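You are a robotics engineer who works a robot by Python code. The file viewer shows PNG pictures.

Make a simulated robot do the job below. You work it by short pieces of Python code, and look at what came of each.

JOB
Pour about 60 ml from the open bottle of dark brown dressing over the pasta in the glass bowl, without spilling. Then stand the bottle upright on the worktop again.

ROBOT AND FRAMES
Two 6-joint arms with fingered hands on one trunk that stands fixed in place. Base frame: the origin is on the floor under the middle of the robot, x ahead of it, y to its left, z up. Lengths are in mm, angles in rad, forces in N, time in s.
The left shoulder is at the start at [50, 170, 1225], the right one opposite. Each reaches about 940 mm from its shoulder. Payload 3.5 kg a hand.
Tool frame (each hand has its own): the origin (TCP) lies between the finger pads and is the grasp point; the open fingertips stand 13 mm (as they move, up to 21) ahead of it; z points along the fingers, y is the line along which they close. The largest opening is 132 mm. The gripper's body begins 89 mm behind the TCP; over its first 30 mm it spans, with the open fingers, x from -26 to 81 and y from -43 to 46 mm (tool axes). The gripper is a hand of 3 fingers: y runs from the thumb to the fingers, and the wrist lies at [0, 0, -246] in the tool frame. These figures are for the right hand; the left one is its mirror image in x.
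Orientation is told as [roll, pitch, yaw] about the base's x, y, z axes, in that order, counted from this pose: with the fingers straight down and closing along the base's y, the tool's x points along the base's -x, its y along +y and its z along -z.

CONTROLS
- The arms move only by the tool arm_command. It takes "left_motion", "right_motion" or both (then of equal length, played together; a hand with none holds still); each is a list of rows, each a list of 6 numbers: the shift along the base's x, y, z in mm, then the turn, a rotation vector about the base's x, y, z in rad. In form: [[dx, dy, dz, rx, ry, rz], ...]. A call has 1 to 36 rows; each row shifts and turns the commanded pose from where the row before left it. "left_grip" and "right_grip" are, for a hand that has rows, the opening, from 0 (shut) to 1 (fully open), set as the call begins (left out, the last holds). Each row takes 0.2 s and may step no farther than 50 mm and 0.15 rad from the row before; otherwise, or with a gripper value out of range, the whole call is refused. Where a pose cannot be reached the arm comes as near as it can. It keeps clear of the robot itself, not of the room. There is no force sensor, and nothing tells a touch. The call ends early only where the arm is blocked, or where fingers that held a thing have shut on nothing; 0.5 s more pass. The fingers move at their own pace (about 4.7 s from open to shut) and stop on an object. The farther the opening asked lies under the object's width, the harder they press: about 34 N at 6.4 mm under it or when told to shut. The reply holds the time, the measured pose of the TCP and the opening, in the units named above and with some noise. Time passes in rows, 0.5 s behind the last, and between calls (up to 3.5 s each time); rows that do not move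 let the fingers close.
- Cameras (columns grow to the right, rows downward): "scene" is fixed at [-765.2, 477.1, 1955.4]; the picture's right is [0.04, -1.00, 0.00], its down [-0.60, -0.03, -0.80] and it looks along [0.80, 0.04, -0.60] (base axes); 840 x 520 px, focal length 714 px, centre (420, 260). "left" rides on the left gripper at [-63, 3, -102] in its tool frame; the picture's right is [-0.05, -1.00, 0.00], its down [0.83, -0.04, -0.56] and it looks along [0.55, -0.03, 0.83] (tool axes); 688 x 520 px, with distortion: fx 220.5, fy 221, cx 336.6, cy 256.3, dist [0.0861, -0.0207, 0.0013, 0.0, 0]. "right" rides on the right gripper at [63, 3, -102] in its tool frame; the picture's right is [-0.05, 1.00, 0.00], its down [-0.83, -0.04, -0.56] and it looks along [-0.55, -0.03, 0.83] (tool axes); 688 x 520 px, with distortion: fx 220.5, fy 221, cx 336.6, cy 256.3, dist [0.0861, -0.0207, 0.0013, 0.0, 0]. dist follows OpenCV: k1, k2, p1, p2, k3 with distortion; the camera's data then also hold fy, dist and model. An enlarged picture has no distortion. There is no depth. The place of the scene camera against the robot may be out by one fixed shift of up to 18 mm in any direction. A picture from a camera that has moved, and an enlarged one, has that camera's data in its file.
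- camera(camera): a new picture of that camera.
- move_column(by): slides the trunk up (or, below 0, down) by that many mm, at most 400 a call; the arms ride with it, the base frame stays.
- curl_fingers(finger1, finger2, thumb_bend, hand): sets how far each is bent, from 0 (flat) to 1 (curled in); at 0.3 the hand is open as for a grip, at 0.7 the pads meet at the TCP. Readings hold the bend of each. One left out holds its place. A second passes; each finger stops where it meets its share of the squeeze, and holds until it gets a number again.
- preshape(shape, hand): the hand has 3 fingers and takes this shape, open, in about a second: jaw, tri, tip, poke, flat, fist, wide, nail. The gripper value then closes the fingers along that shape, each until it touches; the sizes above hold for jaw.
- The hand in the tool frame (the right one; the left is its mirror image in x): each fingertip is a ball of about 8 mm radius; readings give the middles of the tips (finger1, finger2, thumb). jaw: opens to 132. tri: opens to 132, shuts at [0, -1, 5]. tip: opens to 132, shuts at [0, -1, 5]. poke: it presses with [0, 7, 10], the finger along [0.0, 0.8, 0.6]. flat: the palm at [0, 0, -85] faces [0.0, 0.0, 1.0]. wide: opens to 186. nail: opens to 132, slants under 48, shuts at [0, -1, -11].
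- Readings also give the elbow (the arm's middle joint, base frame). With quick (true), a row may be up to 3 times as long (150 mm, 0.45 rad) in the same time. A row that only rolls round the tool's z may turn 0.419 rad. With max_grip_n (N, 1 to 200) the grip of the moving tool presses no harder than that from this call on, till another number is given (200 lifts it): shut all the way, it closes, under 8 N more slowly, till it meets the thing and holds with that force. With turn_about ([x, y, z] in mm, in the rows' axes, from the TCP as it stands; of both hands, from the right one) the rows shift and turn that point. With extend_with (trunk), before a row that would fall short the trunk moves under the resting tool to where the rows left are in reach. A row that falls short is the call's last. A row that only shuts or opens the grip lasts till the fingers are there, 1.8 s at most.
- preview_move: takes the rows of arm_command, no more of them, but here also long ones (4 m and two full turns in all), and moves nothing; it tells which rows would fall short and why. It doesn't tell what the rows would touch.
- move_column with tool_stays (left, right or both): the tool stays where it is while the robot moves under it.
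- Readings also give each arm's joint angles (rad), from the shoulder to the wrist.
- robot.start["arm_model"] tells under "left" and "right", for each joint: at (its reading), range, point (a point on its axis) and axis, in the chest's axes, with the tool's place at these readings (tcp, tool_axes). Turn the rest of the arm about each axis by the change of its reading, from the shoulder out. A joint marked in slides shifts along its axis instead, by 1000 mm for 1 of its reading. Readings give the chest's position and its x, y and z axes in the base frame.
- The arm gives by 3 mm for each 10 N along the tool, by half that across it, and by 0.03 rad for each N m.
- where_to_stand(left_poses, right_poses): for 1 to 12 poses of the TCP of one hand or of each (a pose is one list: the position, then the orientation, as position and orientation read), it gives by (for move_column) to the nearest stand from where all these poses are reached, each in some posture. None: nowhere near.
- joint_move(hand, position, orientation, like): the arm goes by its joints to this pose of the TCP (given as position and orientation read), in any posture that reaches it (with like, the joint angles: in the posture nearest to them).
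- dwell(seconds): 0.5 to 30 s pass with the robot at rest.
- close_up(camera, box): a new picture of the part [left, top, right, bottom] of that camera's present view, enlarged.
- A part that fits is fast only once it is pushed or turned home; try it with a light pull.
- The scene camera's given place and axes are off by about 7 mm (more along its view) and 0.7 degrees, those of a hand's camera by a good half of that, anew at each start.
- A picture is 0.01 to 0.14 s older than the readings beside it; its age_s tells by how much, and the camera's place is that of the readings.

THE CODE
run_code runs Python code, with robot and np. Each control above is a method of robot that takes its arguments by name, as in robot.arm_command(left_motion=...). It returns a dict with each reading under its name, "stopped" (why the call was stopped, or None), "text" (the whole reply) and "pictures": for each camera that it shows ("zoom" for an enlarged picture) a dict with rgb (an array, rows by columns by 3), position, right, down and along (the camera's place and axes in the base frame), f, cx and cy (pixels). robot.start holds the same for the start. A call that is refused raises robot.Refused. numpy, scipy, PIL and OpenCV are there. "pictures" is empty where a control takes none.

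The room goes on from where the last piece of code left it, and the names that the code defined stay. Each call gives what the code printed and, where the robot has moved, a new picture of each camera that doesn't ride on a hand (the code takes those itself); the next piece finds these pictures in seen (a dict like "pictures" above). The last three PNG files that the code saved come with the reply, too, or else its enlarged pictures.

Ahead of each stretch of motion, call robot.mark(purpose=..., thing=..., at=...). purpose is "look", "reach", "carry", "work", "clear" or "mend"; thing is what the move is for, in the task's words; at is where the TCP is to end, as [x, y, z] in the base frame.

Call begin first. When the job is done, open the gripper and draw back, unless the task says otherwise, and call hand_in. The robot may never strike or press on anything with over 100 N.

Request:
begin()

```text
The code runs in /workdir/runs/start0.
time: 0.0
left_position: [438.0, 507.1, 1222.0]
left_orientation: [0.002, -0.003, 0.002]
left_opening: 132.0
left_shape: jaw
left_bend: [0.3, 0.3, 0.3]
left_fingertips: [[-11.4, 74.4, 5.2], [11.9, 74.5, 5.1], [-0.3, -74.9, 4.4]]
left_joint angles: [0.714, 2.014, 0.0, 0.148, 0.0, -2.011, 0.857]
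left_elbow: [370.6, 447.6, 1427.5]
right_position: [564.0, 45.5, 1201.2]
right_orientation: [0.0, -0.001, 0.001]
right_opening: 131.9
right_shape: jaw
right_bend: [0.3, 0.3, 0.3]
right_fingertips: [[11.5, 74.3, 5.1], [-12.5, 74.7, 4.3], [-0.3, -75.1, 4.1]]
right_joint angles: [-0.396, 1.953, 0.0, 0.18, 0.0, -1.953, -1.175]
right_elbow: [477.0, 9.6, 1409.7]
trunk travel left (down, up): [-710.0, 0.0]
chest position: [0.4, 2.0, 1224.7]
chest axes: [[1.0, 0.0, 0.0], [0.0, 1.0, -0.0006], [0.0, 0.0006, 1.0]]
at 0 s; pictures: scene
```

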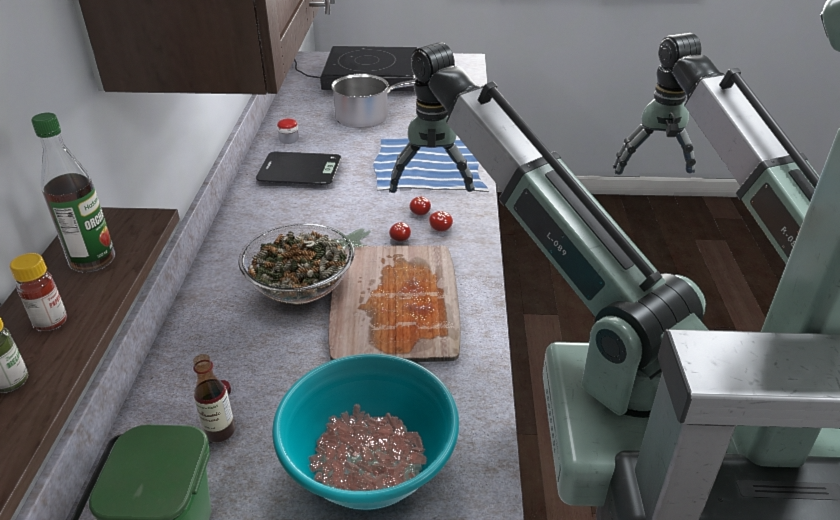

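```python
from PIL import Image
import json
print({k:v for k,v in robot.start.items() if k not in('pictures','text')})
p=robot.start['pictures']['scene']
print({k:v for k,v in p.items() if k!='rgb'})
def save(p,name):
    Image.fromarray(np.asarray(p['rgb']).astype(np.uint8)).save(name)
def meta(p): return {k:v for k,v in p.items() if k!='rgb'}
S0=p
L0=robot.camera(camera='left')['pictures']['left'];print(meta(L0));save(L0,'L0.png')
R0=robot.camera(camera='right')['pictures']['right'];print(meta(R0));save(R0,'R0.png')
Z0=robot.close_up(camera='scene',box=[140,340,290,455])['pictures']['zoom'];print(meta(Z0));save(Z0,'Z0.png')
```

```text
{'stopped': None, 'time': 0.0, 'left_position': [438.0, 507.1, 1222.0], 'left_orientation': [0.002, -0.003, 0.002], 'left_opening': 132.0, 'left_shape': 'jaw', 'left_bend': [0.3, 0.3, 0.3], 'left_fingertips': [[-11.4, 74.4, 5.2], [11.9, 74.5, 5.1], [-0.3, -74.9, 4.4]], 'left_joint angles': [0.714, 2.014, 0.0, 0.148, 0.0, -2.011, 0.857], 'left_elbow': [370.6, 447.6, 1427.5], 'right_position': [564.0, 45.5, 1201.2], 'right_orientation': [0.0, -0.001, 0.001], 'right_opening': 131.9, 'right_shape': 'jaw', 'right_bend': [0.3, 0.3, 0.3], 'right_fingertips': [[11.5, 74.3, 5.1], [-12.5, 74.7, 4.3], [-0.3, -75.1, 4.1]], 'right_joint angles': [-0.396, 1.953, 0.0, 0.18, 0.0, -1.953, -1.175], 'right_elbow': [477.0, 9.6, 1409.7], 'trunk travel left (down, up)': [-710.0, 0.0], 'chest position': [0.4, 2.0, 1224.7], 'chest axes': [[1.0, 0.0, 0.0], [0.0, 1.0, -0.0006], [0.0, 0.0006, 1.0]], 'arm_model': {'left': {'at': [0.71332, 2.01428, 0.00017, 0.148, 0.0, -2.0101, 0.85748], 'range': [[-1.8675, 1.8675], [0.66323, 2.40855], [0.0, 0.0], [0.0, 0.27925], [-2.86234, 2.86234], [-2.00713, 2.00713], [-3.00197, 3.00197]], 'point': [[50.0, 169.3, -129.2], [50.0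, 169.2, 0.8], [254.9, 346.5, 129.7], [369.6, 445.7, 201.8], [369.6, 445.7, 201.8], [437.9, 504.8, 244.8], [438.1, 505.0, 179.8]], 'axis': [[0.0, -0.0006, 1.0], [0.6544, -0.7561, -0.0005], [0.0, 0.0, 0.0], [0.683, 0.5908, 0.4295], [-0.683, -0.5908, -0.4295], [0.6544, -0.7561, -0.0005], [-0.0032, -0.0035, 1.0]], 'slides': [False, False, False, True, False, False, False], 'tcp': [438.7, 505.6, -1.6], 'tool_axes': [[-1.0, 0.0, -0.0032], [-0.0001, 1.0, 0.0035], [0.0032, 0.0035, -1.0]]}, 'right': {'at': [-0.39602, 1.9525, 0.0, 0.18029, 0.0, -1.9525, -1.17478], 'range': [[-1.8675, 1.8675], [0.66323, 2.40855], [0.0, 0.0], [0.0, 0.27925], [-2.86234, 2.86234], [-2.00713, 2.00713], [-3.00197, 3.00197]], 'point': [[50.0, -170.7, -129.4], [50.0, -170.8, 0.6], [306.8, -63.5, 112.4], [478.3, 8.2, 187.1], [478.3, 8.2, 187.1], [563.9, 44.0, 224.4], [564.0, 44.0, 159.4]], 'axis': [[0.0, 0.0006, -1.0], [0.3857, -0.9226, -0.0006], [0.0, 0.0, 0.0], [0.8562, 0.3577, 0.3728], [0.8562, 0.3577, 0.3728], [0.3857, -0.9226, -0.0005], [0.0001, 0.0006, -1.0]], 'slides': [False, False, False, True, False, False, False], 'tcp': [564.0, 44.1, -22.0], 'tool_axes': [[-1.0, 0.0, -0.0001], [0.0, 1.0, 0.0006], [0.0001, 0.0006, -1.0]]}}}
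{'position': array([-765.2,  477.1, 1955.4]), 'right': array([ 0.0439, -0.999 ,  0.    ]), 'down': array([-0.6009, -0.0264, -0.7989]), 'along': array([ 0.7981,  0.0351, -0.6014]), 'f': 714.3, 'cx': 420.0, 'cy': 260.0, 'age_s': 0.112}
{'position': array([ 500.4,  511.2, 1324.4]), 'right': array([ 0.0512, -0.9986, -0.0032]), 'down': array([-0.8326, -0.0445,  0.5521]), 'along': array([-0.5515, -0.0256, -0.8337]), 'f': 220.5, 'cx': 336.6, 'cy': 256.3, 'fy': 221.0, 'dist': array([ 0.0861, -0.0207,  0.0013,  0.    ,  0.    ]), 'model': 'radial', 'age_s': 0.117}
{'position': array([ 502. ,   48.3, 1303.6]), 'right': array([ 5.200e-02,  9.986e-01, -1.000e-04]), 'down': array([ 0.8305, -0.0432,  0.5554]), 'along': array([ 0.5546, -0.029 , -0.8316]), 'f': 220.5, 'cx': 336.6, 'cy': 256.3, 'fy': 221.0, 'dist': array([ 0.0861, -0.0207,  0.0013,  0.    ,  0.    ]), 'model': 'radial', 'age_s': 0.108}
{'position': array([-765.2,  477.1, 1955.4]), 'right': array([ 0.0439, -0.999 ,  0.    ]), 'down': array([-0.6009, -0.0264, -0.7989]), 'along': array([ 0.7981,  0.0351, -0.6014]), 'f': 3230.1, 'cx': 1347.0, 'cy': -361.7, 'age_s': 0.112}
at 0 s; pictures: L0.png, R0.png, Z0.png
```

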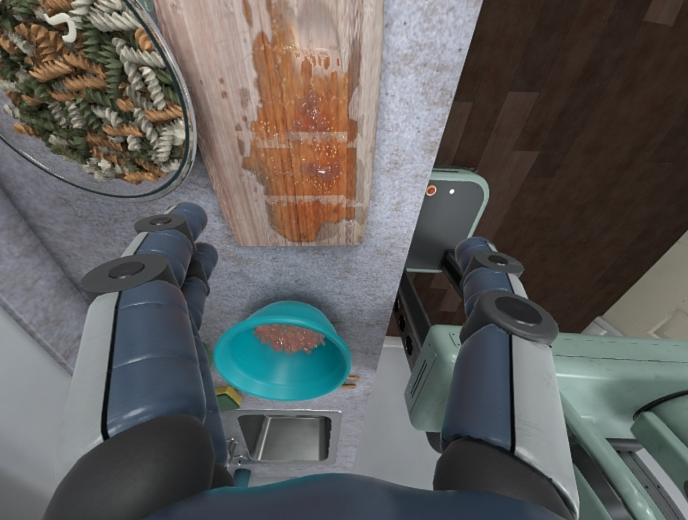

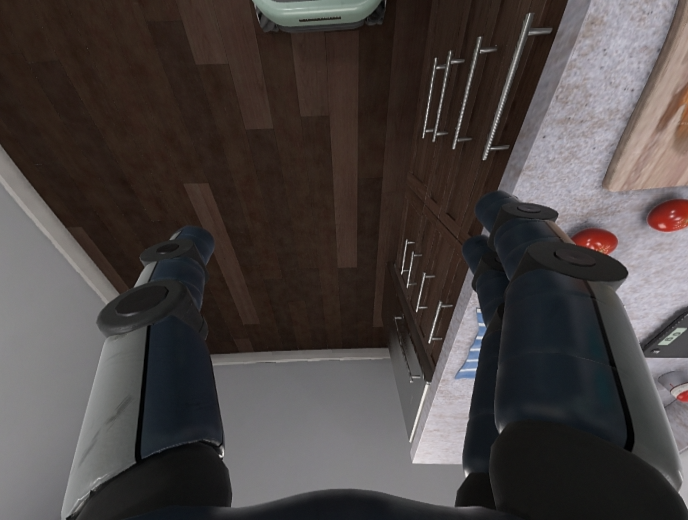

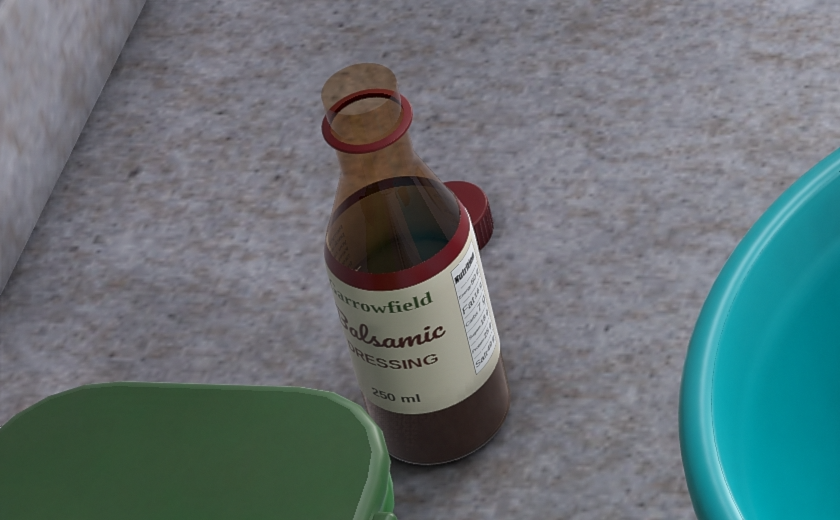

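```python
Z1=robot.close_up(camera='scene',box=[220,205,380,315])['pictures']['zoom'];print(meta(Z1));save(Z1,'Z1.png')
Z2=robot.close_up(camera='scene',box=[290,230,490,370])['pictures']['zoom'];print(meta(Z2));save(Z2,'Z2.png')
Z3=robot.close_up(camera='left',box=[150,180,430,420])['pictures']['zoom'];print(meta(Z3));save(Z3,'Z3.png')
```

```text
{'position': array([-765.2,  477.1, 1955.4]), 'right': array([ 0.0439, -0.999 ,  0.    ]), 'down': array([-0.6009, -0.0264, -0.7989]), 'along': array([ 0.7981,  0.0351, -0.6014]), 'f': 3376.9, 'cx': 987.3, 'cy': 260.0, 'age_s': 0.112}
{'position': array([-765.2,  477.1, 1955.4]), 'right': array([ 0.0439, -0.999 ,  0.    ]), 'down': array([-0.6009, -0.0264, -0.7989]), 'along': array([ 0.7981,  0.0351, -0.6014]), 'f': 2653.3, 'cx': 531.4, 'cy': 111.4, 'age_s': 0.112}
{'position': array([ 500.4,  511.2, 1324.4]), 'right': array([ 0.0512, -0.9986, -0.0032]), 'down': array([-0.8326, -0.0445,  0.5521]), 'along': array([-0.5515, -0.0256, -0.8337]), 'f': 490.9, 'cx': 439.6, 'cy': 167.4, 'age_s': 0.117}
at 0 s; pictures: Z1.png, Z2.png, Z3.png
```

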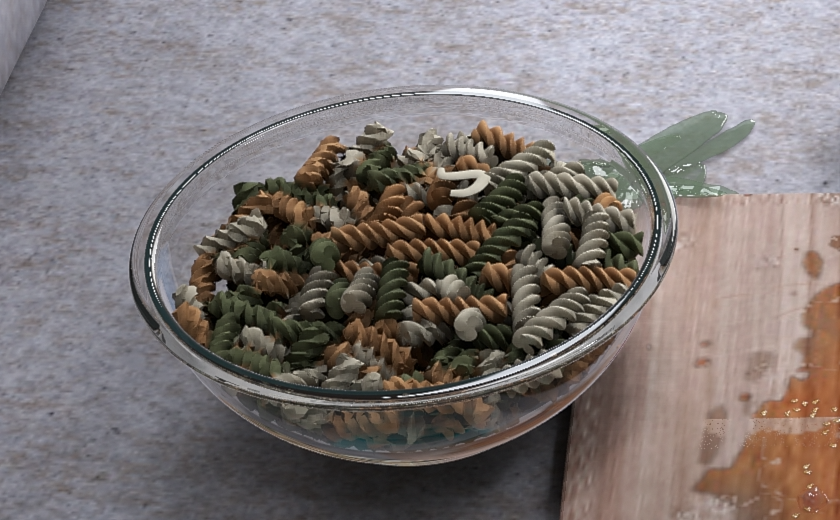

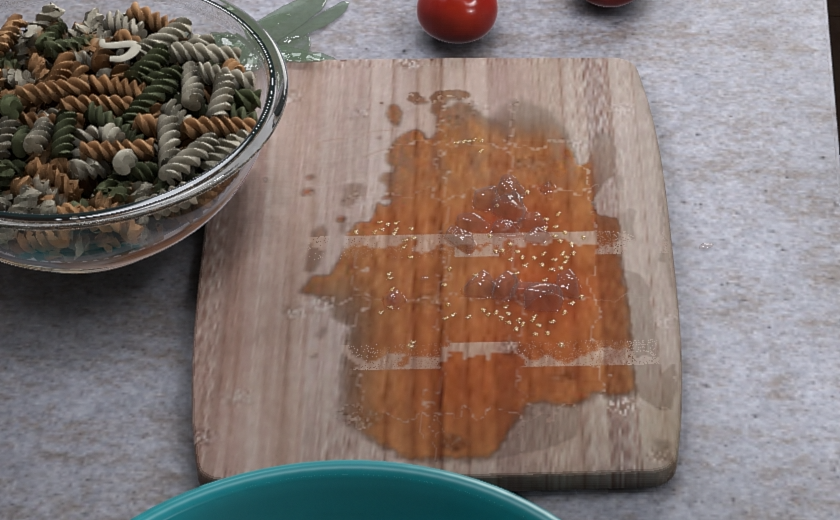

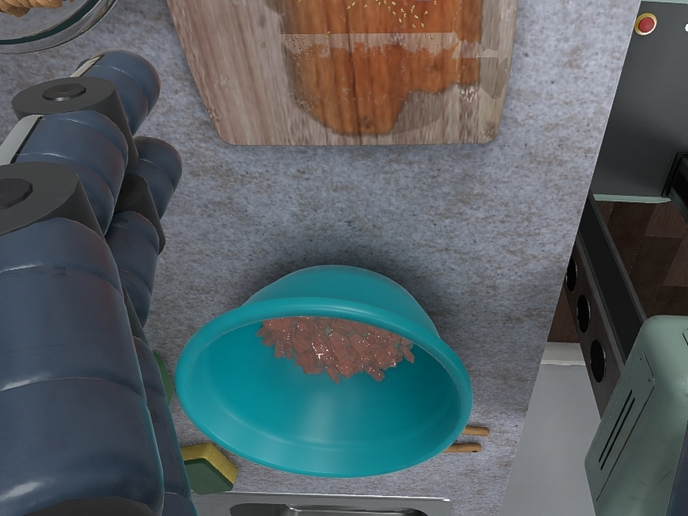

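```python
import cv2
from scipy.spatial.transform import Rotation as Rot
from scipy.optimize import least_squares
def ray(p,u,v):
    if 'dist' in p and p.get('dist') is not None:
        K=np.array([[p['f'],0,p['cx']],[0,p.get('fy',p['f']),p['cy']],[0,0,1]])
        x,y=cv2.undistortPoints(np.array([[[u,v]]],float),K,np.array(p['dist'],float)).ravel()
    else:
        x=(u-p['cx'])/p['f'];y=(v-p['cy'])/p['f']
    d=np.array(p['along'])+x*np.array(p['right'])+y*np.array(p['down'])
    return np.array(p['position'],float),d/np.linalg.norm(d)
def proj(p,P):
    P=np.atleast_2d(P)-np.array(p['position'])
    z=P@np.array(p['along']);x=P@np.array(p['right'])/z;y=P@np.array(p['down'])/z
    if 'dist' in p and p.get('dist') is not None:
        k1,k2,p1,p2,k3=p['dist'];r2=x*x+y*y;f=1+k1*r2+k2*r2**2+k3*r2**3
        x,y=x*f+2*p1*x*y+p2*(r2+2*x*x),y*f+p1*(r2+2*y*y)+2*p2*x*y
    return np.c_[p['cx']+p['f']*x,p['cy']+p.get('fy',p['f'])*y]
def onz(p,u,v,z):
    o,d=ray(p,u,v);return o+d*(z-o[2])/d[2]
def tri(*obs):
    A=np.zeros((3,3));b=np.zeros(3);rs=[ray(*o) for o in obs]
    for o,d in rs:
        M=np.eye(3)-np.outer(d,d);A+=M;b+=M@o
    P=np.linalg.solve(A,b)
    return P,[round(float(np.linalg.norm(np.cross(P-o,d))),1) for o,d in rs]
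np.set_printoptions(precision=3,suppress=True,linewidth=150)
print(tri((Z2,668,470),(Z3,493,138)))
print(tri((Z2,525,402),(Z3,408,92)))
print(tri((Z2,355,370),(Z3,297,55)))
print(tri((Z2,635,392),(Z3,478,84)))
print(tri((Z2,301,291),(L0,243,160)))
print(tri((Z2,570,283),(L0,332,172)))
print(tri((S0,400,231),(R0,669,215)))
print(tri((S0,441,220),(R0,593,244)))
print(tri((Z2,630,61),(R0,606,187)))
Z4=robot.close_up(camera='left',box=[0,0,280,212])['pictures']['zoom'];print(meta(Z4));save(Z4,'Z4.png')
Z5=robot.close_up(camera='scene',box=[0,300,340,520])['pictures']['zoom'];print(meta(Z5));save(Z5,'Z5.png')
Z6=robot.close_up(camera='scene',box=[340,20,620,210])['pictures']['zoom'];print(meta(Z6));save(Z6,'Z6.png')
```

```text
(array([274.526, 449.796, 929.534]), [1.5, 1.5])
(array([319.385, 529.44 , 934.981]), [1.1, 1.1])
(array([346.025, 625.253, 930.315]), [1.2, 1.2])
(array([329.984, 468.976, 934.905]), [1.9, 1.9])
(array([418.587, 664.533, 925.199]), [1.3, 1.3])
(array([413.198, 510.936, 942.653]), [4.6, 4.6])
(array([695.471, 589.856, 938.609]), [4.3, 4.3])
(array([739.484, 489.164, 946.882]), [2.7, 2.7])
(array([644.66 , 472.186, 931.181]), [4.9, 4.9])
{'position': array([ 500.4,  511.2, 1324.4]), 'right': array([ 0.051, -0.999, -0.003]), 'down': array([-0.833, -0.044,  0.552]), 'along': array([-0.551, -0.026, -0.834]), 'f': 563.3, 'cx': 818.6, 'cy': 621.0, 'age_s': 0.117}
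{'position': array([-765.2,  477.1, 1955.4]), 'right': array([ 0.044, -0.999,  0.   ]), 'down': array([-0.601, -0.026, -0.799]), 'along': array([ 0.798,  0.035, -0.601]), 'f': 1688.4, 'cx': 992.7, 'cy': -94.5, 'age_s': 0.112}
{'position': array([-765.2,  477.1, 1955.4]), 'right': array([ 0.044, -0.999,  0.   ]), 'down': array([-0.601, -0.026, -0.799]), 'along': array([ 0.798,  0.035, -0.601]), 'f': 1955.0, 'cx': 255.8, 'cy': 656.8, 'age_s': 0.112}
at 0 s; pictures: Z4.png, Z5.png, Z6.png
```

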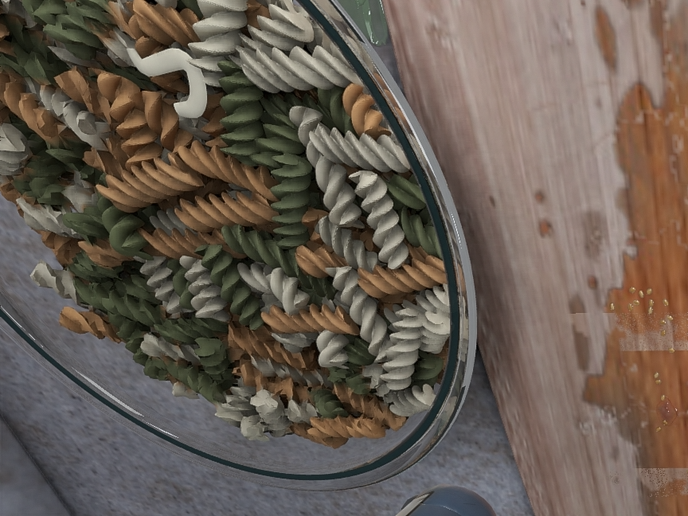

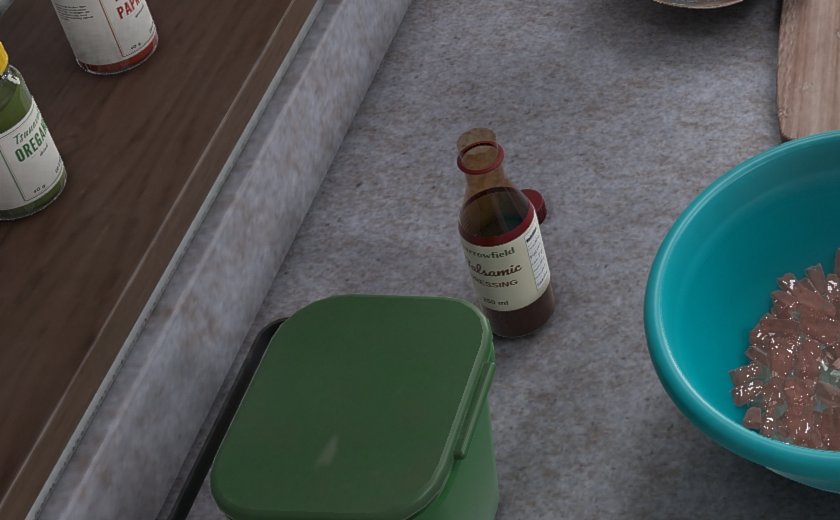

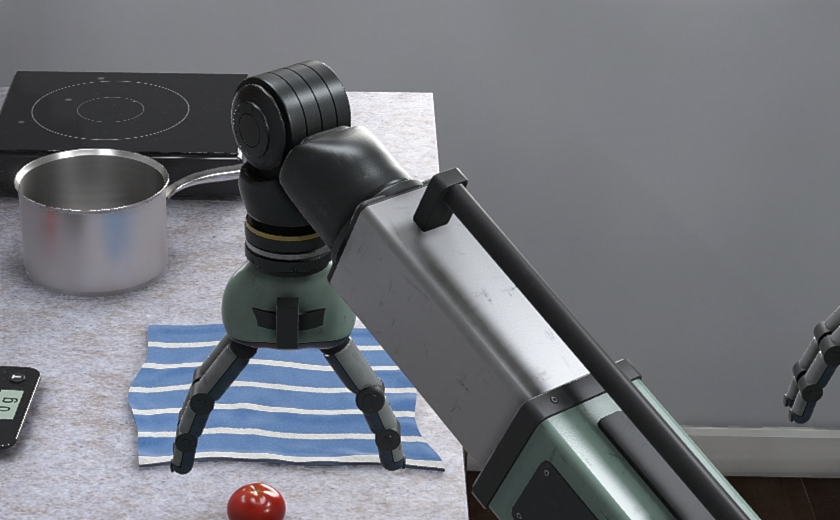

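```python
R0m=np.diag([-1.,1,-1])
def rpy2R(o): return Rot.from_euler('xyz',o).as_matrix()@R0m
def R2rpy(R): return Rot.from_matrix(R@R0m).as_euler('xyz')
st=robot.start
for h in('left','right'):
    R=rpy2R(st[h+'_orientation']);P=np.array(st[h+'_position'])
    T=np.array([P+R@np.array(t) for t in st[h+'_fingertips']]);print(h,T,proj(Z6,T),proj(S0,T))
ZT=914
for n,(u,v) in dict(bottle_front=(435,464),cap=(470,225)).items(): print(n,onz(Z0,u,v,ZT))
for n,(u,v) in dict(edge1=(523,510),edge2=(487,55),wall1=(100,440),wall2=(275,100),scale=(298,172),teal=(365,450)).items(): print(n,onz(S0,u,v,ZT))
Z7=robot.close_up(camera='scene',box=[143,352,283,445])['pictures']['zoom'];print(meta(Z7))
im=Image.fromarray(Z7['rgb']).crop((290,0,560,520)).resize((810,1560),Image.LANCZOS)
a=(np.asarray(im)/255.)**0.6*255
Image.fromarray(a.astype(np.uint8)).save('Z7.png')
Z8=robot.close_up(camera='scene',box=[0,0,340,300])['pictures']['zoom'];print(meta(Z8));save(Z8,'Z8.png')
Z9=robot.close_up(camera='scene',box=[240,340,500,520])['pictures']['zoom'];print(meta(Z9));save(Z9,'Z9.png')
```

```text
left [[ 449.266  581.533 1216.983]
 [ 425.966  581.586 1217.013]
 [ 438.463  432.21  1217.451]] [[185.419 460.049]
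 [182.978 476.968]
 [391.933 472.084]] [[394.285 188.113]
 [393.393 194.295]
 [469.739 192.51 ]]
right [[ 552.431  119.788 1196.089]
 [ 576.43   120.212 1196.913]
 [ 564.379  -29.6   1197.1  ]] [[797.971 427.125]
 [792.099 410.476]
 [991.909 422.416]] [[618.094 176.083]
 [615.948 170.   ]
 [688.953 174.363]]
bottle_front [ 51.895 878.362 914.   ]
cap [179.284 897.759 914.   ]
edge1 [-62.919 337.39  914.   ]
edge2 [1962.477  334.296  914.   ]
wall1 [  48.245 1094.622  914.   ]
wall2 [1512.069 1078.118  914.   ]
scale [1024.994  909.783  914.   ]
teal [ 47.142 611.448 914.   ]
{'position': array([-765.2,  477.1, 1955.4]), 'right': array([ 0.044, -0.999,  0.   ]), 'down': array([-0.601, -0.026, -0.799]), 'along': array([ 0.798,  0.035, -0.601]), 'f': 3994.2, 'cx': 1577.4, 'cy': -514.4, 'age_s': 0.112}
{'position': array([-765.2,  477.1, 1955.4]), 'right': array([ 0.044, -0.999,  0.   ]), 'down': array([-0.601, -0.026, -0.799]), 'along': array([ 0.798,  0.035, -0.601]), 'f': 1238.2, 'cx': 728.0, 'cy': 450.7, 'age_s': 0.112}
{'position': array([-765.2,  477.1, 1955.4]), 'right': array([ 0.044, -0.999,  0.   ]), 'down': array([-0.601, -0.026, -0.799]), 'along': array([ 0.798,  0.035, -0.601]), 'f': 2063.7, 'cx': 564.4, 'cy': -231.1, 'age_s': 0.112}
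at 0 s; pictures: Z7.png, Z8.png, Z9.png
```

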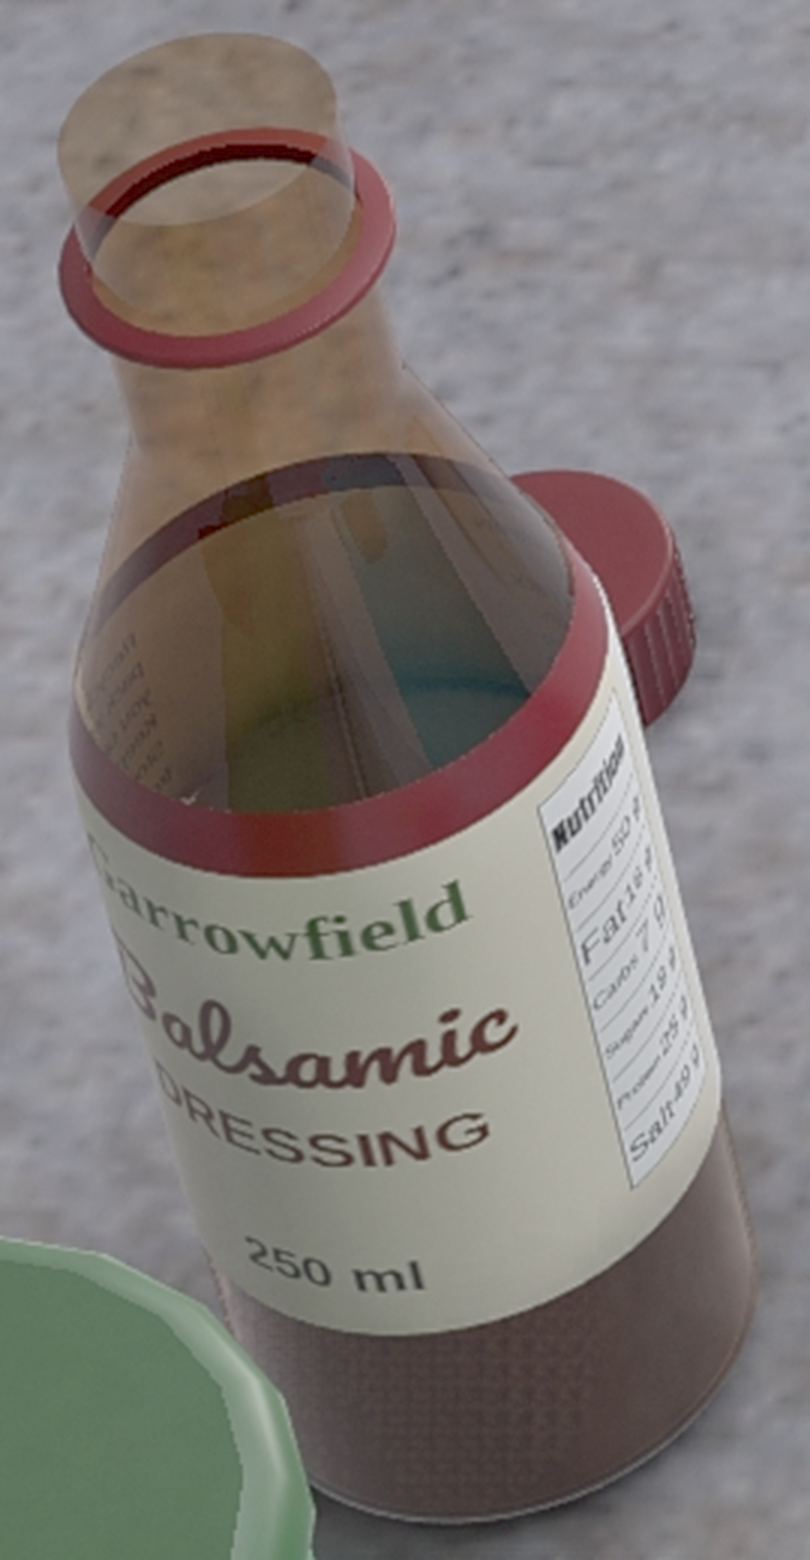

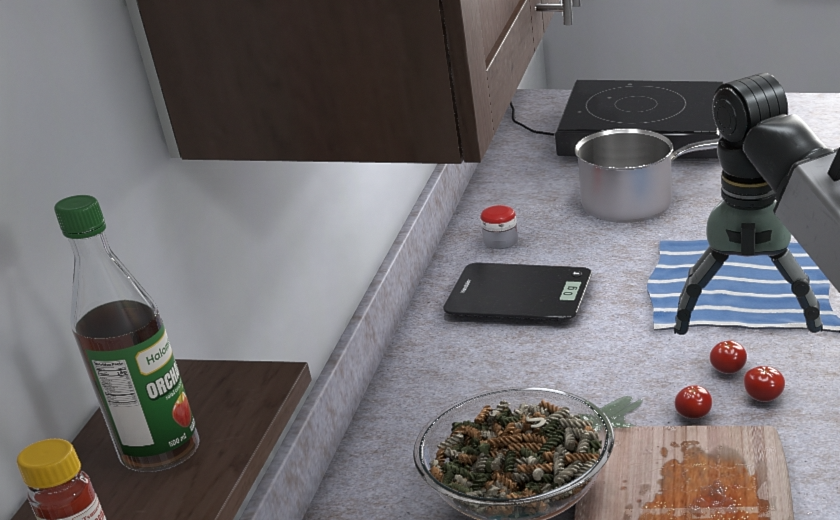

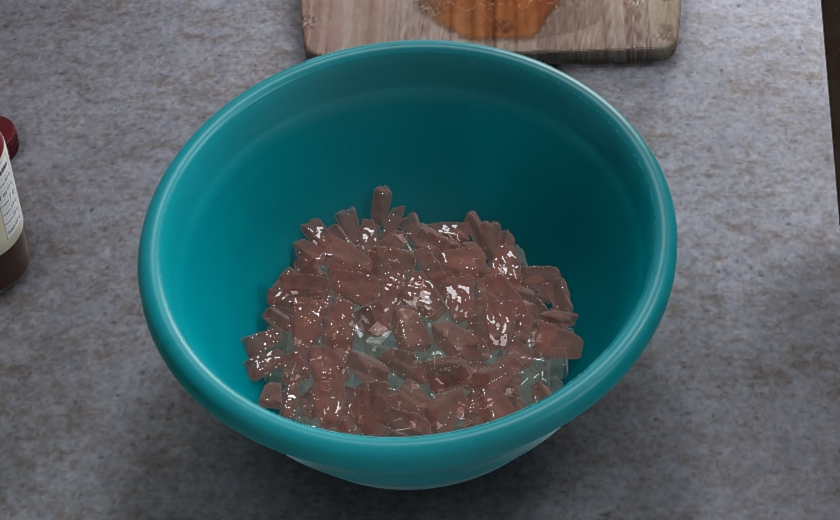

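```python
def fitcirc(obs,x0,fixz=None):
    def res(x):
        z=x[2] if fixz is None else fixz
        th=np.linspace(0,2*np.pi,1440)
        C=np.c_[x[0]+x[3]*np.cos(th),x[1]+x[3]*np.sin(th),np.full(len(th),z)]
        r=[]
        for p,pts in obs:
            for u,v in pts:
                o,d=ray(p,u,v)
                Q=onz(p,u,v,z)
                s=np.sign(np.hypot(Q[0]-x[0],Q[1]-x[1])-x[3])
                r.append(s*np.min(np.linalg.norm(np.cross(C-o,d),axis=1)))
        return np.array(r)
    s=least_squares(res,x0,diff_step=1e-3);return s.x,np.abs(s.fun).max()
print('teal',fitcirc([(Z9,[(138,270),(420,41),(677,240),(400,456),(200,128),(600,100),(200,395),(600,393)]),(Z3,[(175,378),(320,297),(472,400),(340,477),(230,312),(420,322)])],[20,600,1030,135]))
print('glass',fitcirc([(Z1,[(129,270),(440,86),(679,225),(380,410),(220,142),(600,118),(200,370),(600,340)]),(Z4,[(478,320),(330,490),(150,447),(425,150),(440,440)])],[450,800,1000,115]))
def z7(u,v): return ((u+.5)/3+290-.5,(v+.5)/3-.5)
base=[z7(*q) for q in[(320,1488),(380,1514),(460,1524),(560,1505),(660,1455),(730,1375),(757,1290)]]
bc,e=fitcirc([(Z7,base)],[75,890,914,29],fixz=917);print('bottle base',bc,e)
# heights and radii with a fixed axis
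def fitzr(p,pts,c,z0,r0):
    def res(x):
        return [np.hypot(*(onz(p,u,v,x[0])[:2]-c))-x[1] for u,v in pts]
    s=least_squares(res,[z0,r0]);return s.x,np.abs(s.fun).max()
rings=dict(top=[(57,150),(120,65),(230,32),(310,58),(335,105),(280,188),(160,225),(85,205)],
 collar=[(58,275),(160,367),(300,338),(395,225),(350,148),(260,128)],
 labtop=[(76,700),(130,780),(250,812),(400,792),(520,705),(573,610),(500,475),(380,452),(240,485),(140,555)],
 labbot=[(250,1295),(380,1335),(520,1312),(640,1245),(715,1140)],
 liq=[(185,795),(260,728),(350,690),(450,682),(525,690)])
for k,v in rings.items():
    pts=[z7(*q) for q in v]
    x,e=fitzr(Z7,pts,bc[:2],1000,20);print(k,x,e, fitcirc([(Z7,pts)],[bc[0],bc[1],x[0],x[1]],fixz=x[0]))
print('white bit',tri((Z1,487,178),(Z4,190,62)))
for z in (1050,1080,1100,1120):
    print(z,[onz(Z5,u,v,z)[:2] for u,v in[(330,295),(460,298),(492,335),(445,490),(213,480)]])
```

```text
teal (array([  14.957,  601.543, 1034.734,  152.498]), np.float64(4.903249609760092))
glass (array([ 494.068,  804.955, 1011.21 ,  127.448]), np.float64(2.6500618844138812))
bottle base [ 75.828 881.395 921.566  26.797] 0.18089601365799873
top [1100.211   13.48 ] 0.3432524963405772 (array([  75.734,  881.629, 2512.037,   13.493]), np.float64(0.14083310479460648))
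collar [1083.524   16.616] 0.40159660723058366 (array([  75.762,  881.599, 1083.524,   16.628]), np.float64(0.22523996181752162))
labtop [1027.165   25.125] 0.667387814739655 (array([  75.756,  881.568, 1027.165,   25.15 ]), np.float64(0.5574647473300025))
labbot [949.992  28.462] 0.10791673100348831 (array([ 75.807, 881.339, 949.992,  28.427]), np.float64(0.08435435975793047))
liq [992.851  24.85 ] 0.43760878925369795 (array([ 75.794, 881.304, 992.851,  24.906]), np.float64(0.3425568087735694))
white bit (array([ 551.537,  776.389, 1003.749]), [1.3, 1.3])
1050 [array([-25.108, 962.376]), array([-23.783, 872.969]), array([-53.796, 842.4  ]), array([-171.372,  838.063]), array([-170.718,  982.508])]
1080 [array([-49.631, 946.297]), array([-48.349, 859.852]), array([-77.368, 830.296]), array([-191.048,  826.103]), array([-190.416,  965.761])]
1100 [array([-65.979, 935.577]), array([-64.727, 851.108]), array([-93.083, 822.226]), array([-204.165,  818.129]), array([-203.548,  954.597])]
1120 [array([-82.327, 924.857]), array([-81.105, 842.363]), array([-108.797,  814.157]), array([-217.283,  810.155]), array([-216.68 ,  943.433])]
at 0 s; pictures: none, as the robot has not moved
```

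```python
from scipy.spatial.transform import Slerp
def ony(p,u,v,y):
    o,d=ray(p,u,v);return o+d*(y-o[1])/d[1]
a=ony(Z8,141,360,1115);print('shelf back',a,'front',onz(Z8,309,363,a[2]))
a=ony(Z8,168,156,1115);print('cab back',a,'front',onz(Z8,480,162,a[2]))
AM=st['arm_model']['left'];CH=np.array(st['chest position'])
def fk(q):
    R=np.array(AM['tool_axes']).T;P=np.array(AM['tcp'])
    for i in range(6,-1,-1):
        d=q[i]-AM['at'][i];ax=np.array(AM['axis'][i]);pt=np.array(AM['point'][i])
        if not ax.any():continue
        ax=ax/np.linalg.norm(ax)
        if AM['slides'][i]:P=P+1000*d*ax
        else:
            M=Rot.from_rotvec(ax*d).as_matrix();P=pt+M@(P-pt);R=M@R
    return P+CH,R
def ik(P,R,q0):
    idx=[0,1,3,4,5,6]
    def res(x):
        q=np.zeros(7);q[idx]=x;p,r=fk(q)
        return np.r_[p-P,300*Rot.from_matrix(r@R.T).as_rotvec()]
    s=least_squares(res,np.array(q0)[idx]);q=np.zeros(7);q[idx]=s.x;return q
def Rside(psi,al): return rpy2R([0,-np.radians(90-al),np.radians(psi)])
th=np.linspace(0,2*np.pi,180)
TEAL=np.c_[15+153*np.cos(th),601.5+153*np.sin(th),np.full(180,1038)]
GLASS=np.c_[494+127*np.cos(th),805+127*np.sin(th),np.full(180,1013)]
def clear(P,R,obs,op=95):
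    sp=[]
    for z in np.linspace(-80,5,5):
        for x,y in((12,1),(-12,1),(0,-1)): sp.append((P+R@np.array([x,y*(op/2+8),z]),13,'f'))
    for z,r in((-105,47),(-138,40),(-170,34),(-200,36),(-246,48)): sp.append((P+R@np.array([0,0,z]),r,'h'))
    sp.append((P+R@np.array([-63,3,-108]),28,'c'))
    W=P-246*R[:,2];S=np.array([50,171,1225.]);d=(S-W)/np.linalg.norm(S-W)
    for s in range(30,450,20): sp.append((W+d*s,45 if s<100 else 60,'a'))
    return min((round(np.linalg.norm(obs-c,axis=1).min()-r),n) for c,r,n in sp)
def rows_of(poses,P0,R0_):
    rows=[]
    for P,R in poses:
        rows.append([float(x) for x in np.r_[P-P0,Rot.from_matrix(R@R0_.T).as_rotvec()]]);P0,R0_=P,R
    return rows
def ease(n,a=0.25):
    t=(np.arange(n)+.5)/n;v=np.minimum(1,np.minimum(t,1-t)/a);v=np.sin(v*np.pi/2);return np.cumsum(v)/v.sum()
def slerp(Ra,Rb,s): return Rot.from_rotvec(s*Rot.from_matrix(Rb@Ra.T).as_rotvec()).as_matrix()@Ra
def report(poses,q,op=95,step=2):
    for i,(P,R) in enumerate(poses):
        q=ik(P,R,q)
        if i%step==0 or i==len(poses)-1: print(i,P.round(),q.round(2),clear(P,R,TEAL,op),clear(P,R,GLASS,op))
    return q
Pc=np.array(st['left_position']);Rc=rpy2R(st['left_orientation']);qc=st['left_joint angles']
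PSI,AL=130,22
Rg=Rside(PSI,AL);dh=np.array([np.cos(np.radians(PSI)),np.sin(np.radians(PSI)),0])
Pg=np.array([76,881.4,990.])+6*Rg[:,2]
Ppre=Pg-105*dh+[0,0,60]
W0=Pc-246*Rc[:,2];W1=Ppre-246*Rg[:,2]
poses=[]
for s in ease(24):
    R=slerp(Rc,Rg,s);W=W0+(W1-W0)*s+np.array([0,0,50])*np.sin(np.pi*s);poses.append((W+246*R[:,2],R))
q=report(poses,qc)
report([(Ppre+(Pg-Ppre)*s,Rg) for s in ease(6)],q)
rows=rows_of(poses,Pc,Rc);print(np.linalg.norm(np.array(rows)[:,:3],axis=1).max(),np.linalg.norm(np.array(rows)[:,3:],axis=1).max())
print(robot.preview_move(left_motion=rows)['text'])
```

```text
shelf back [ 260.798 1115.    1277.219] front [ 262.755  943.929 1277.219]
cab back [ 426.352 1115.    1423.486] front [ 425.683  786.343 1423.486]
0 [ 438.  510. 1221.] [ 0.72  2.01  0.    0.15 -0.   -2.    0.87] (269, 'a') (221, 'f')
2 [ 437.  533. 1213.] [ 0.74  2.    0.    0.14 -0.04 -1.92  0.93] (266, 'a') (208, 'f')
4 [ 431.  574. 1202.] [ 0.77  1.97  0.    0.13 -0.1  -1.79  1.05] (261, 'a') (191, 'f')
6 [ 417.  621. 1192.] [ 0.81  1.94  0.    0.12 -0.19 -1.64  1.21] (254, 'a') (179, 'f')
8 [ 396.  666. 1182.] [ 0.85  1.9   0.    0.11 -0.28 -1.49  1.38] (237, 'f') (144, 'f')
10 [ 367.  707. 1171.] [ 0.89  1.85  0.    0.1  -0.4  -1.36  1.58] (214, 'f') (122, 'f')
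12 [ 333.  743. 1158.] [ 0.93  1.79  0.    0.1  -0.53 -1.24  1.81] (186, 'f') (108, 'f')
14 [ 293.  771. 1141.] [ 0.96  1.71  0.    0.09 -0.69 -1.15  2.08] (154, 'f') (97, 'f')
16 [ 249.  791. 1120.] [ 1.    1.63  0.    0.09 -0.86 -1.09  2.38] (117, 'f') (98, 'f')
18 [ 204.  803. 1093.] [ 1.04  1.54  0.    0.09 -1.03 -1.08  2.7 ] (76, 'f') (118, 'f')
20 [ 165.  806. 1067.] [ 1.07  1.46  0.    0.1  -1.15 -1.11  2.98] (38, 'f') (129, 'f')
22 [ 143.  805. 1050.] [ 1.09  1.41  0.    0.1  -1.21 -1.14  3.13] (15, 'f') (138, 'f')
23 [ 140.  805. 1048.] [ 1.1   1.41  0.    0.1  -1.22 -1.14  3.15] (12, 'f') (139, 'f')
0 [ 133.  813. 1042.] [ 1.11  1.4   0.    0.11 -1.23 -1.12  3.15] (12, 'f') (140, 'h')
2 [ 106.  845. 1018.] [ 1.19  1.36  0.    0.13 -1.25 -1.04  3.17] (12, 'f') (130, 'h')
4 [ 79. 878. 994.] [ 1.25  1.33  0.    0.16 -1.27 -0.97  3.18] (18, 'a') (128, 'h')
5 [ 72. 886. 988.] [ 1.27  1.32  0.    0.16 -1.27 -0.96  3.19] (12, 'a') (129, 'h')
26.898952079098123 0.12319743588749933
left hand would fall short: row 22, 23 (row 22: joint 6 at its end (1 is at the shoulder); short by 8.0 mm and 0.035 rad; another posture of the arm reaches the last pose; with extend_with the robot looks for a place from which the rows are in reach)
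left fingertips at the last pose, as now bent (base frame): [[78.0, 764.0, 1058.0], [84.0, 757.0, 1035.0], [196.0, 855.0, 1047.0]]
at 0 s; pictures: scene
```

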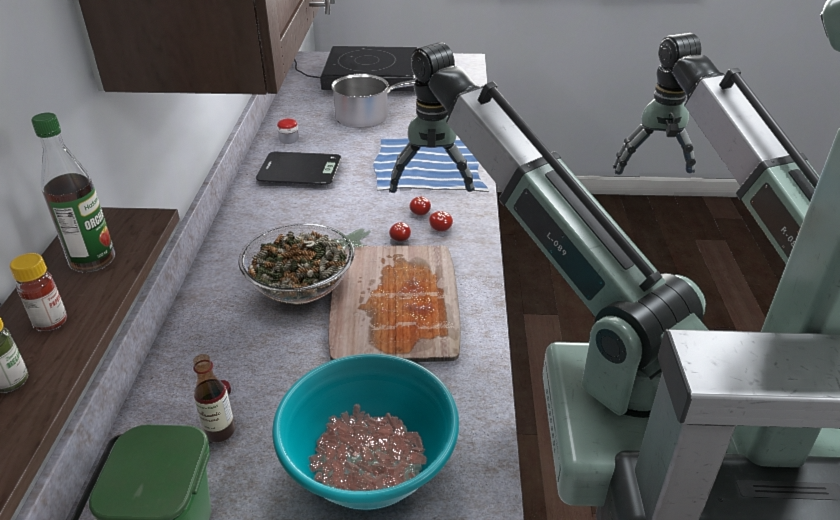

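```python
def Rside(psi,al): return rpy2R([0,np.radians(90-al),np.radians(psi-180)])
PSI,AL=132,28
Rg=Rside(PSI,AL);dh=np.array([np.cos(np.radians(PSI)),np.sin(np.radians(PSI)),0]);print(Rg)
Pg=np.array([76,881.4,990.])+3*Rg[:,2]
Ppre=Pg-100*dh+[0,0,70]
W0=Pc-246*Rc[:,2];W1=Ppre-246*Rg[:,2]
poses=[]
for s in ease(18):
    R=slerp(Rc,Rg,s);P=Pc+(Ppre-Pc)*s+np.array([0,0,15])*np.sin(np.pi*s);poses.append((P,R))
q=report(poses,qc,op=100)
q=report([(Ppre+(Pg-Ppre)*s,Rg) for s in ease(6)],q,op=100)
rows=rows_of(poses,Pc,Rc);print(np.linalg.norm(np.array(rows)[:,:3],axis=1).max(),np.linalg.norm(np.array(rows)[:,3:],axis=1).max())
print(robot.preview_move(left_motion=rows+rows_of([(Pg,Rg)],Ppre,Rg))['text'])
for psi in(100,110,120):
    ax=np.array([np.cos(np.radians(psi)),np.sin(np.radians(psi)),0]);pd=np.cross(ax,[0,0,1])
    pp=[]
    for t in(60,75,88):
        M=Rot.from_rotvec(ax*np.radians(t)).as_matrix()
        lip=np.array([494,805,1075+(88-t)*1.6])-15*pd
        pp.append((lip-M@(np.array([0,0,110])+13*pd),M@Rside(psi,AL)))
    print(psi);report(pp,q,op=56,step=1)
Z=robot.close_up(camera='scene',box=[580,70,740,180])['pictures']['zoom'];save(Z,'Z.png')
```

```text
[[-0.314  0.743 -0.591]
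 [ 0.349  0.669  0.656]
 [ 0.883  0.    -0.469]]
0 [ 435.  511. 1221.] [ 0.72  2.01  0.    0.15 -0.01 -2.01  0.84] (269, 'a') (220, 'f')
2 [ 409.  537. 1211.] [ 0.75  1.99  0.    0.15 -0.11 -2.02  0.71] (264, 'a') (203, 'f')
4 [ 370.  576. 1194.] [ 0.79  1.94  0.    0.15 -0.27 -2.    0.51] (235, 'f') (181, 'f')
6 [ 330.  617. 1176.] [ 0.83  1.89  0.    0.14 -0.42 -1.93  0.32] (180, 'f') (160, 'f')
8 [ 290.  658. 1155.] [ 0.87  1.82  0.    0.14 -0.57 -1.83  0.16] (130, 'f') (143, 'f')
10 [ 249.  699. 1132.] [ 0.93  1.75  0.    0.13 -0.7  -1.69  0.04] (87, 'f') (132, 'f')
12 [ 209.  740. 1106.] [ 0.98  1.65  0.    0.12 -0.83 -1.52 -0.05] (54, 'f') (131, 'c')
14 [ 170.  780. 1079.] [ 1.05  1.55  0.    0.11 -0.97 -1.34 -0.09] (31, 'f') (121, 'c')
16 [ 145.  806. 1061.] [ 1.1   1.48  0.    0.11 -1.07 -1.21 -0.09] (27, 'f') (129, 'c')
17 [ 141.  809. 1059.] [ 1.11  1.47  0.    0.11 -1.08 -1.19 -0.09] (28, 'f') (131, 'c')
0 [ 134.  816. 1052.] [ 1.13  1.46  0.    0.12 -1.08 -1.17 -0.09] (27, 'f') (134, 'c')
2 [ 108.  846. 1024.] [ 1.19  1.42  0.    0.14 -1.1  -1.09 -0.08] (24, 'f') (142, 'h')
4 [ 81. 876. 996.] [ 1.26  1.37  0.    0.16 -1.12 -1.02 -0.07] (30, 'f') (136, 'h')
5 [ 74. 883. 989.] [ 1.27  1.36  0.    0.17 -1.12 -1.   -0.06] (31, 'a') (136, 'h')
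31.784719292107457 0.09114351687159454
every row is in reach
left fingertips at the last pose, as now bent (base frame): [[131.0, 932.0, 976.0], [123.0, 940.0, 997.0], [17.0, 836.0, 987.0]]
100
0 [ 379.  785. 1076.] [ 0.73  1.42  0.    0.21 -1.35 -1.42 -0.99] (180, 'a') (18, 'f')
1 [ 371.  783. 1080.] [ 0.73  1.39  0.    0.22 -1.46 -1.47 -1.17] (175, 'a') (16, 'f')
2 [ 371.  783. 1084.] [ 0.72  1.36  0.    0.23 -1.57 -1.51 -1.33] (170, 'a') (22, 'f')
110
0 [ 384.  765. 1076.] [ 0.7   1.43  0.    0.24 -1.32 -1.62 -0.95] (189, 'a') (18, 'f')
1 [ 377.  762. 1080.] [ 0.7   1.4   0.    0.25 -1.43 -1.67 -1.15] (183, 'a') (16, 'f')
2 [ 376.  762. 1084.] [ 0.7   1.37  0.    0.26 -1.53 -1.71 -1.33] (179, 'a') (22, 'f')
120
0 [ 393.  747. 1076.] [ 0.68  1.44  0.    0.28 -1.29 -1.8  -0.9 ] (194, 'a') (18, 'f')
1 [ 386.  743. 1080.] [ 0.68  1.41  0.    0.29 -1.39 -1.86 -1.13] (189, 'a') (16, 'f')
2 [ 385.  742. 1084.] [ 0.68  1.38  0.    0.29 -1.49 -1.89 -1.33] (184, 'a') (22, 'f')
at 0 s; pictures: scene, Z.png
```

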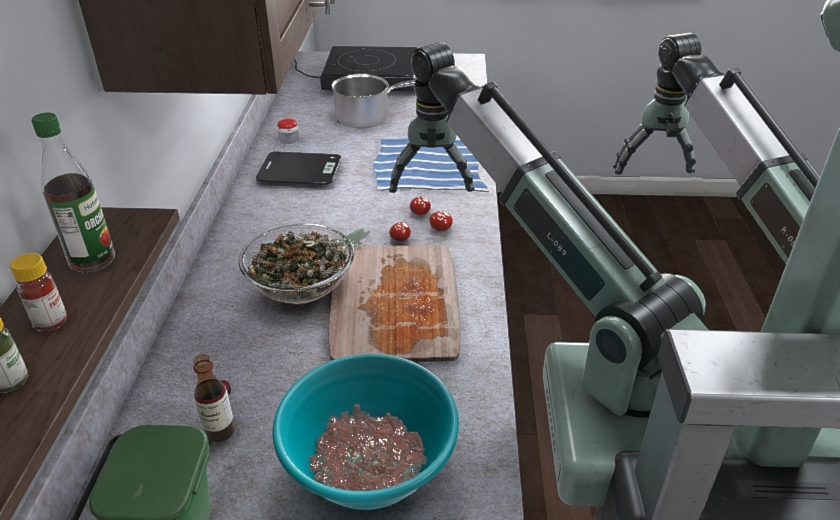

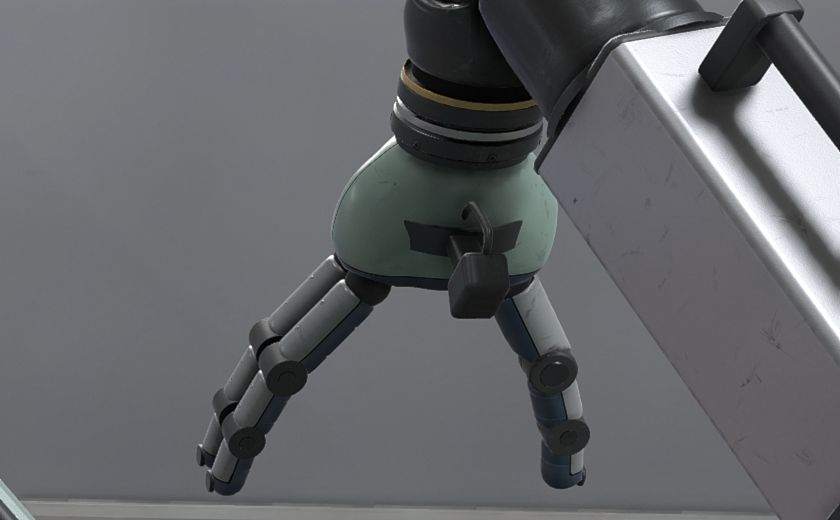

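```python
poses=[]
for s in ease(18):
    R=slerp(Rc,Rg,s);P=Pc+(Ppre-Pc)*s+np.array([0,0,15])*np.sin(np.pi*s*s);poses.append((P,R))
LOG=[]
def go(poses,**kw):
    global Pc,Rc,last
    rows=rows_of(poses,Pc,Rc)
    last=robot.arm_command(left_motion=rows,**kw)
    Pc,Rc=poses[-1]
    Pm=np.array(last['left_position']);Rm=rpy2R(last['left_orientation'])
    print('t',last['time'],'stopped',last['stopped'],'P',Pm,'err',Pm-Pc,np.degrees(Rot.from_matrix(Rm@Rc.T).as_rotvec()),'open',last['left_opening'],'chest',last['chest position'])
    LOG.append(last)
    return last
def cam(c='left'): return robot.camera(camera=c)['pictures'][c]
def zoom(c,box): return robot.close_up(camera=c,box=[int(b) for b in box])['pictures']['zoom']
robot.mark(purpose='reach',thing='open bottle of dark brown dressing',at=[float(x) for x in Ppre])
r=go(poses,left_grip=0.74);print(r['text'])
L1=cam();save(L1,'L1.png');print(proj(L1,[[76,881.4,914],[76,881.4,1100]]))
```

```text
t 5.0 stopped None P [ 142.7  807.7 1060.3] err [ 1.559 -1.354  1.708] [-0.108 -0.06  -0.135] open 94.9 chest [0.2, 2.2, 1224.7]
time: 5.0
left_position: [142.7, 807.7, 1060.3]
left_orientation: [-0.001, 1.08, -0.841]
left_opening: 94.9
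left_shape: jaw
left_bend: [0.41, 0.41, 0.41]
left_fingertips: [[-12.4, 57.0, 5.0], [11.6, 57.5, 5.3], [0.8, -58.5, 4.0]]
left_joint angles: [1.107, 1.482, 0.0, 0.113, -1.08, -1.197, -0.099]
left_elbow: [243.9, 555.9, 1184.2]
right_position: [563.9, 45.4, 1201.6]
right_orientation: [-0.002, -0.001, 0.001]
right_opening: 131.9
right_shape: jaw
right_bend: [0.3, 0.3, 0.3]
right_fingertips: [[11.5, 74.3, 5.1], [-12.5, 74.7, 4.3], [-0.3, -75.1, 4.1]]
right_joint angles: [-0.396, 1.953, 0.0, 0.18, 0.0, -1.953, -1.175]
right_elbow: [480.2, 7.9, 1413.1]
left joints allow a turn about the tool's z of: [2.793, -2.967]
trunk travel left (down, up): [-710.0, 0.0]
chest position: [0.2, 2.2, 1224.7]
chest axes: [[1.0, 0.0, 0.0001], [0.0, 1.0, -0.0008], [-0.0001, 0.0008, 1.0]]
[[341.121  75.802]
 [332.265 280.477]]
at 5 s; pictures: scene, L1.png
```

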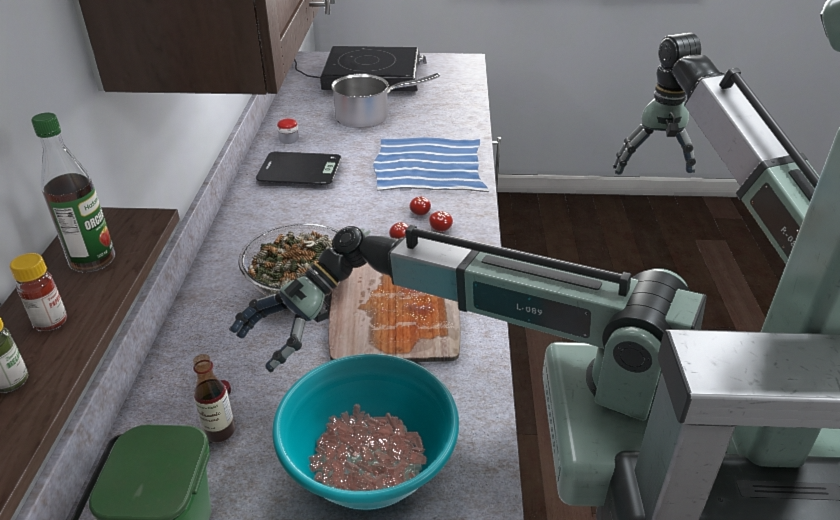

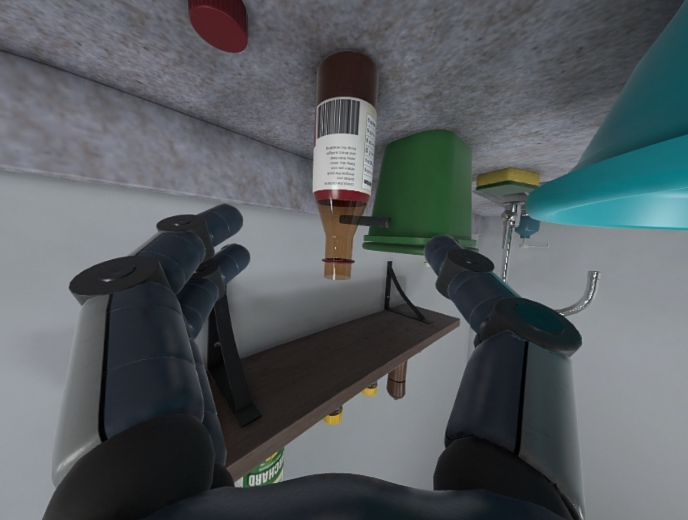

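```python
A1=zoom('left',[255,40,425,168]);save(A1,'A1.png');print(meta(A1))
A2=zoom('left',[255,160,425,288]);save(A2,'A2.png');print(meta(A2))
A3=zoom('scene',[170,260,350,400]);save(A3,'A3.png');print(meta(A3))
Rm=rpy2R(last['left_orientation']);Pm=np.array(last['left_position'])
print(proj(A3,np.array([Pm+Rm@np.array(t) for t in last['left_fingertips']])),proj(L1,np.array([Pm+Rm@np.array(t) for t in last['left_fingertips']])))
```

```text
{'position': array([ 224.9,  719.9, 1053.6]), 'right': array([-0.727, -0.685, -0.045]), 'down': array([ 0.035, -0.103,  0.994]), 'along': array([-0.685,  0.722,  0.099]), 'f': 912.7, 'cx': 330.4, 'cy': 859.4, 'age_s': 0.103}
{'position': array([ 224.9,  719.9, 1053.6]), 'right': array([-0.727, -0.685, -0.045]), 'down': array([ 0.035, -0.103,  0.994]), 'along': array([-0.685,  0.722,  0.099]), 'f': 900.5, 'cx': 330.5, 'cy': 386.9, 'age_s': 0.103}
{'position': array([-765.2,  477.1, 1955.4]), 'right': array([ 0.044, -0.999,  0.   ]), 'down': array([-0.601, -0.026, -0.799]), 'along': array([ 0.798,  0.035, -0.601]), 'f': 2653.3, 'cx': 1014.3, 'cy': 0.0, 'age_s': 0.098}
[[359.381 290.585]
 [331.29  268.9  ]
 [464.498 408.434]] [[226.053 216.016]
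 [235.075 254.614]
 [439.548 248.76 ]]
at 5 s; pictures: A1.png, A2.png, A3.png
```

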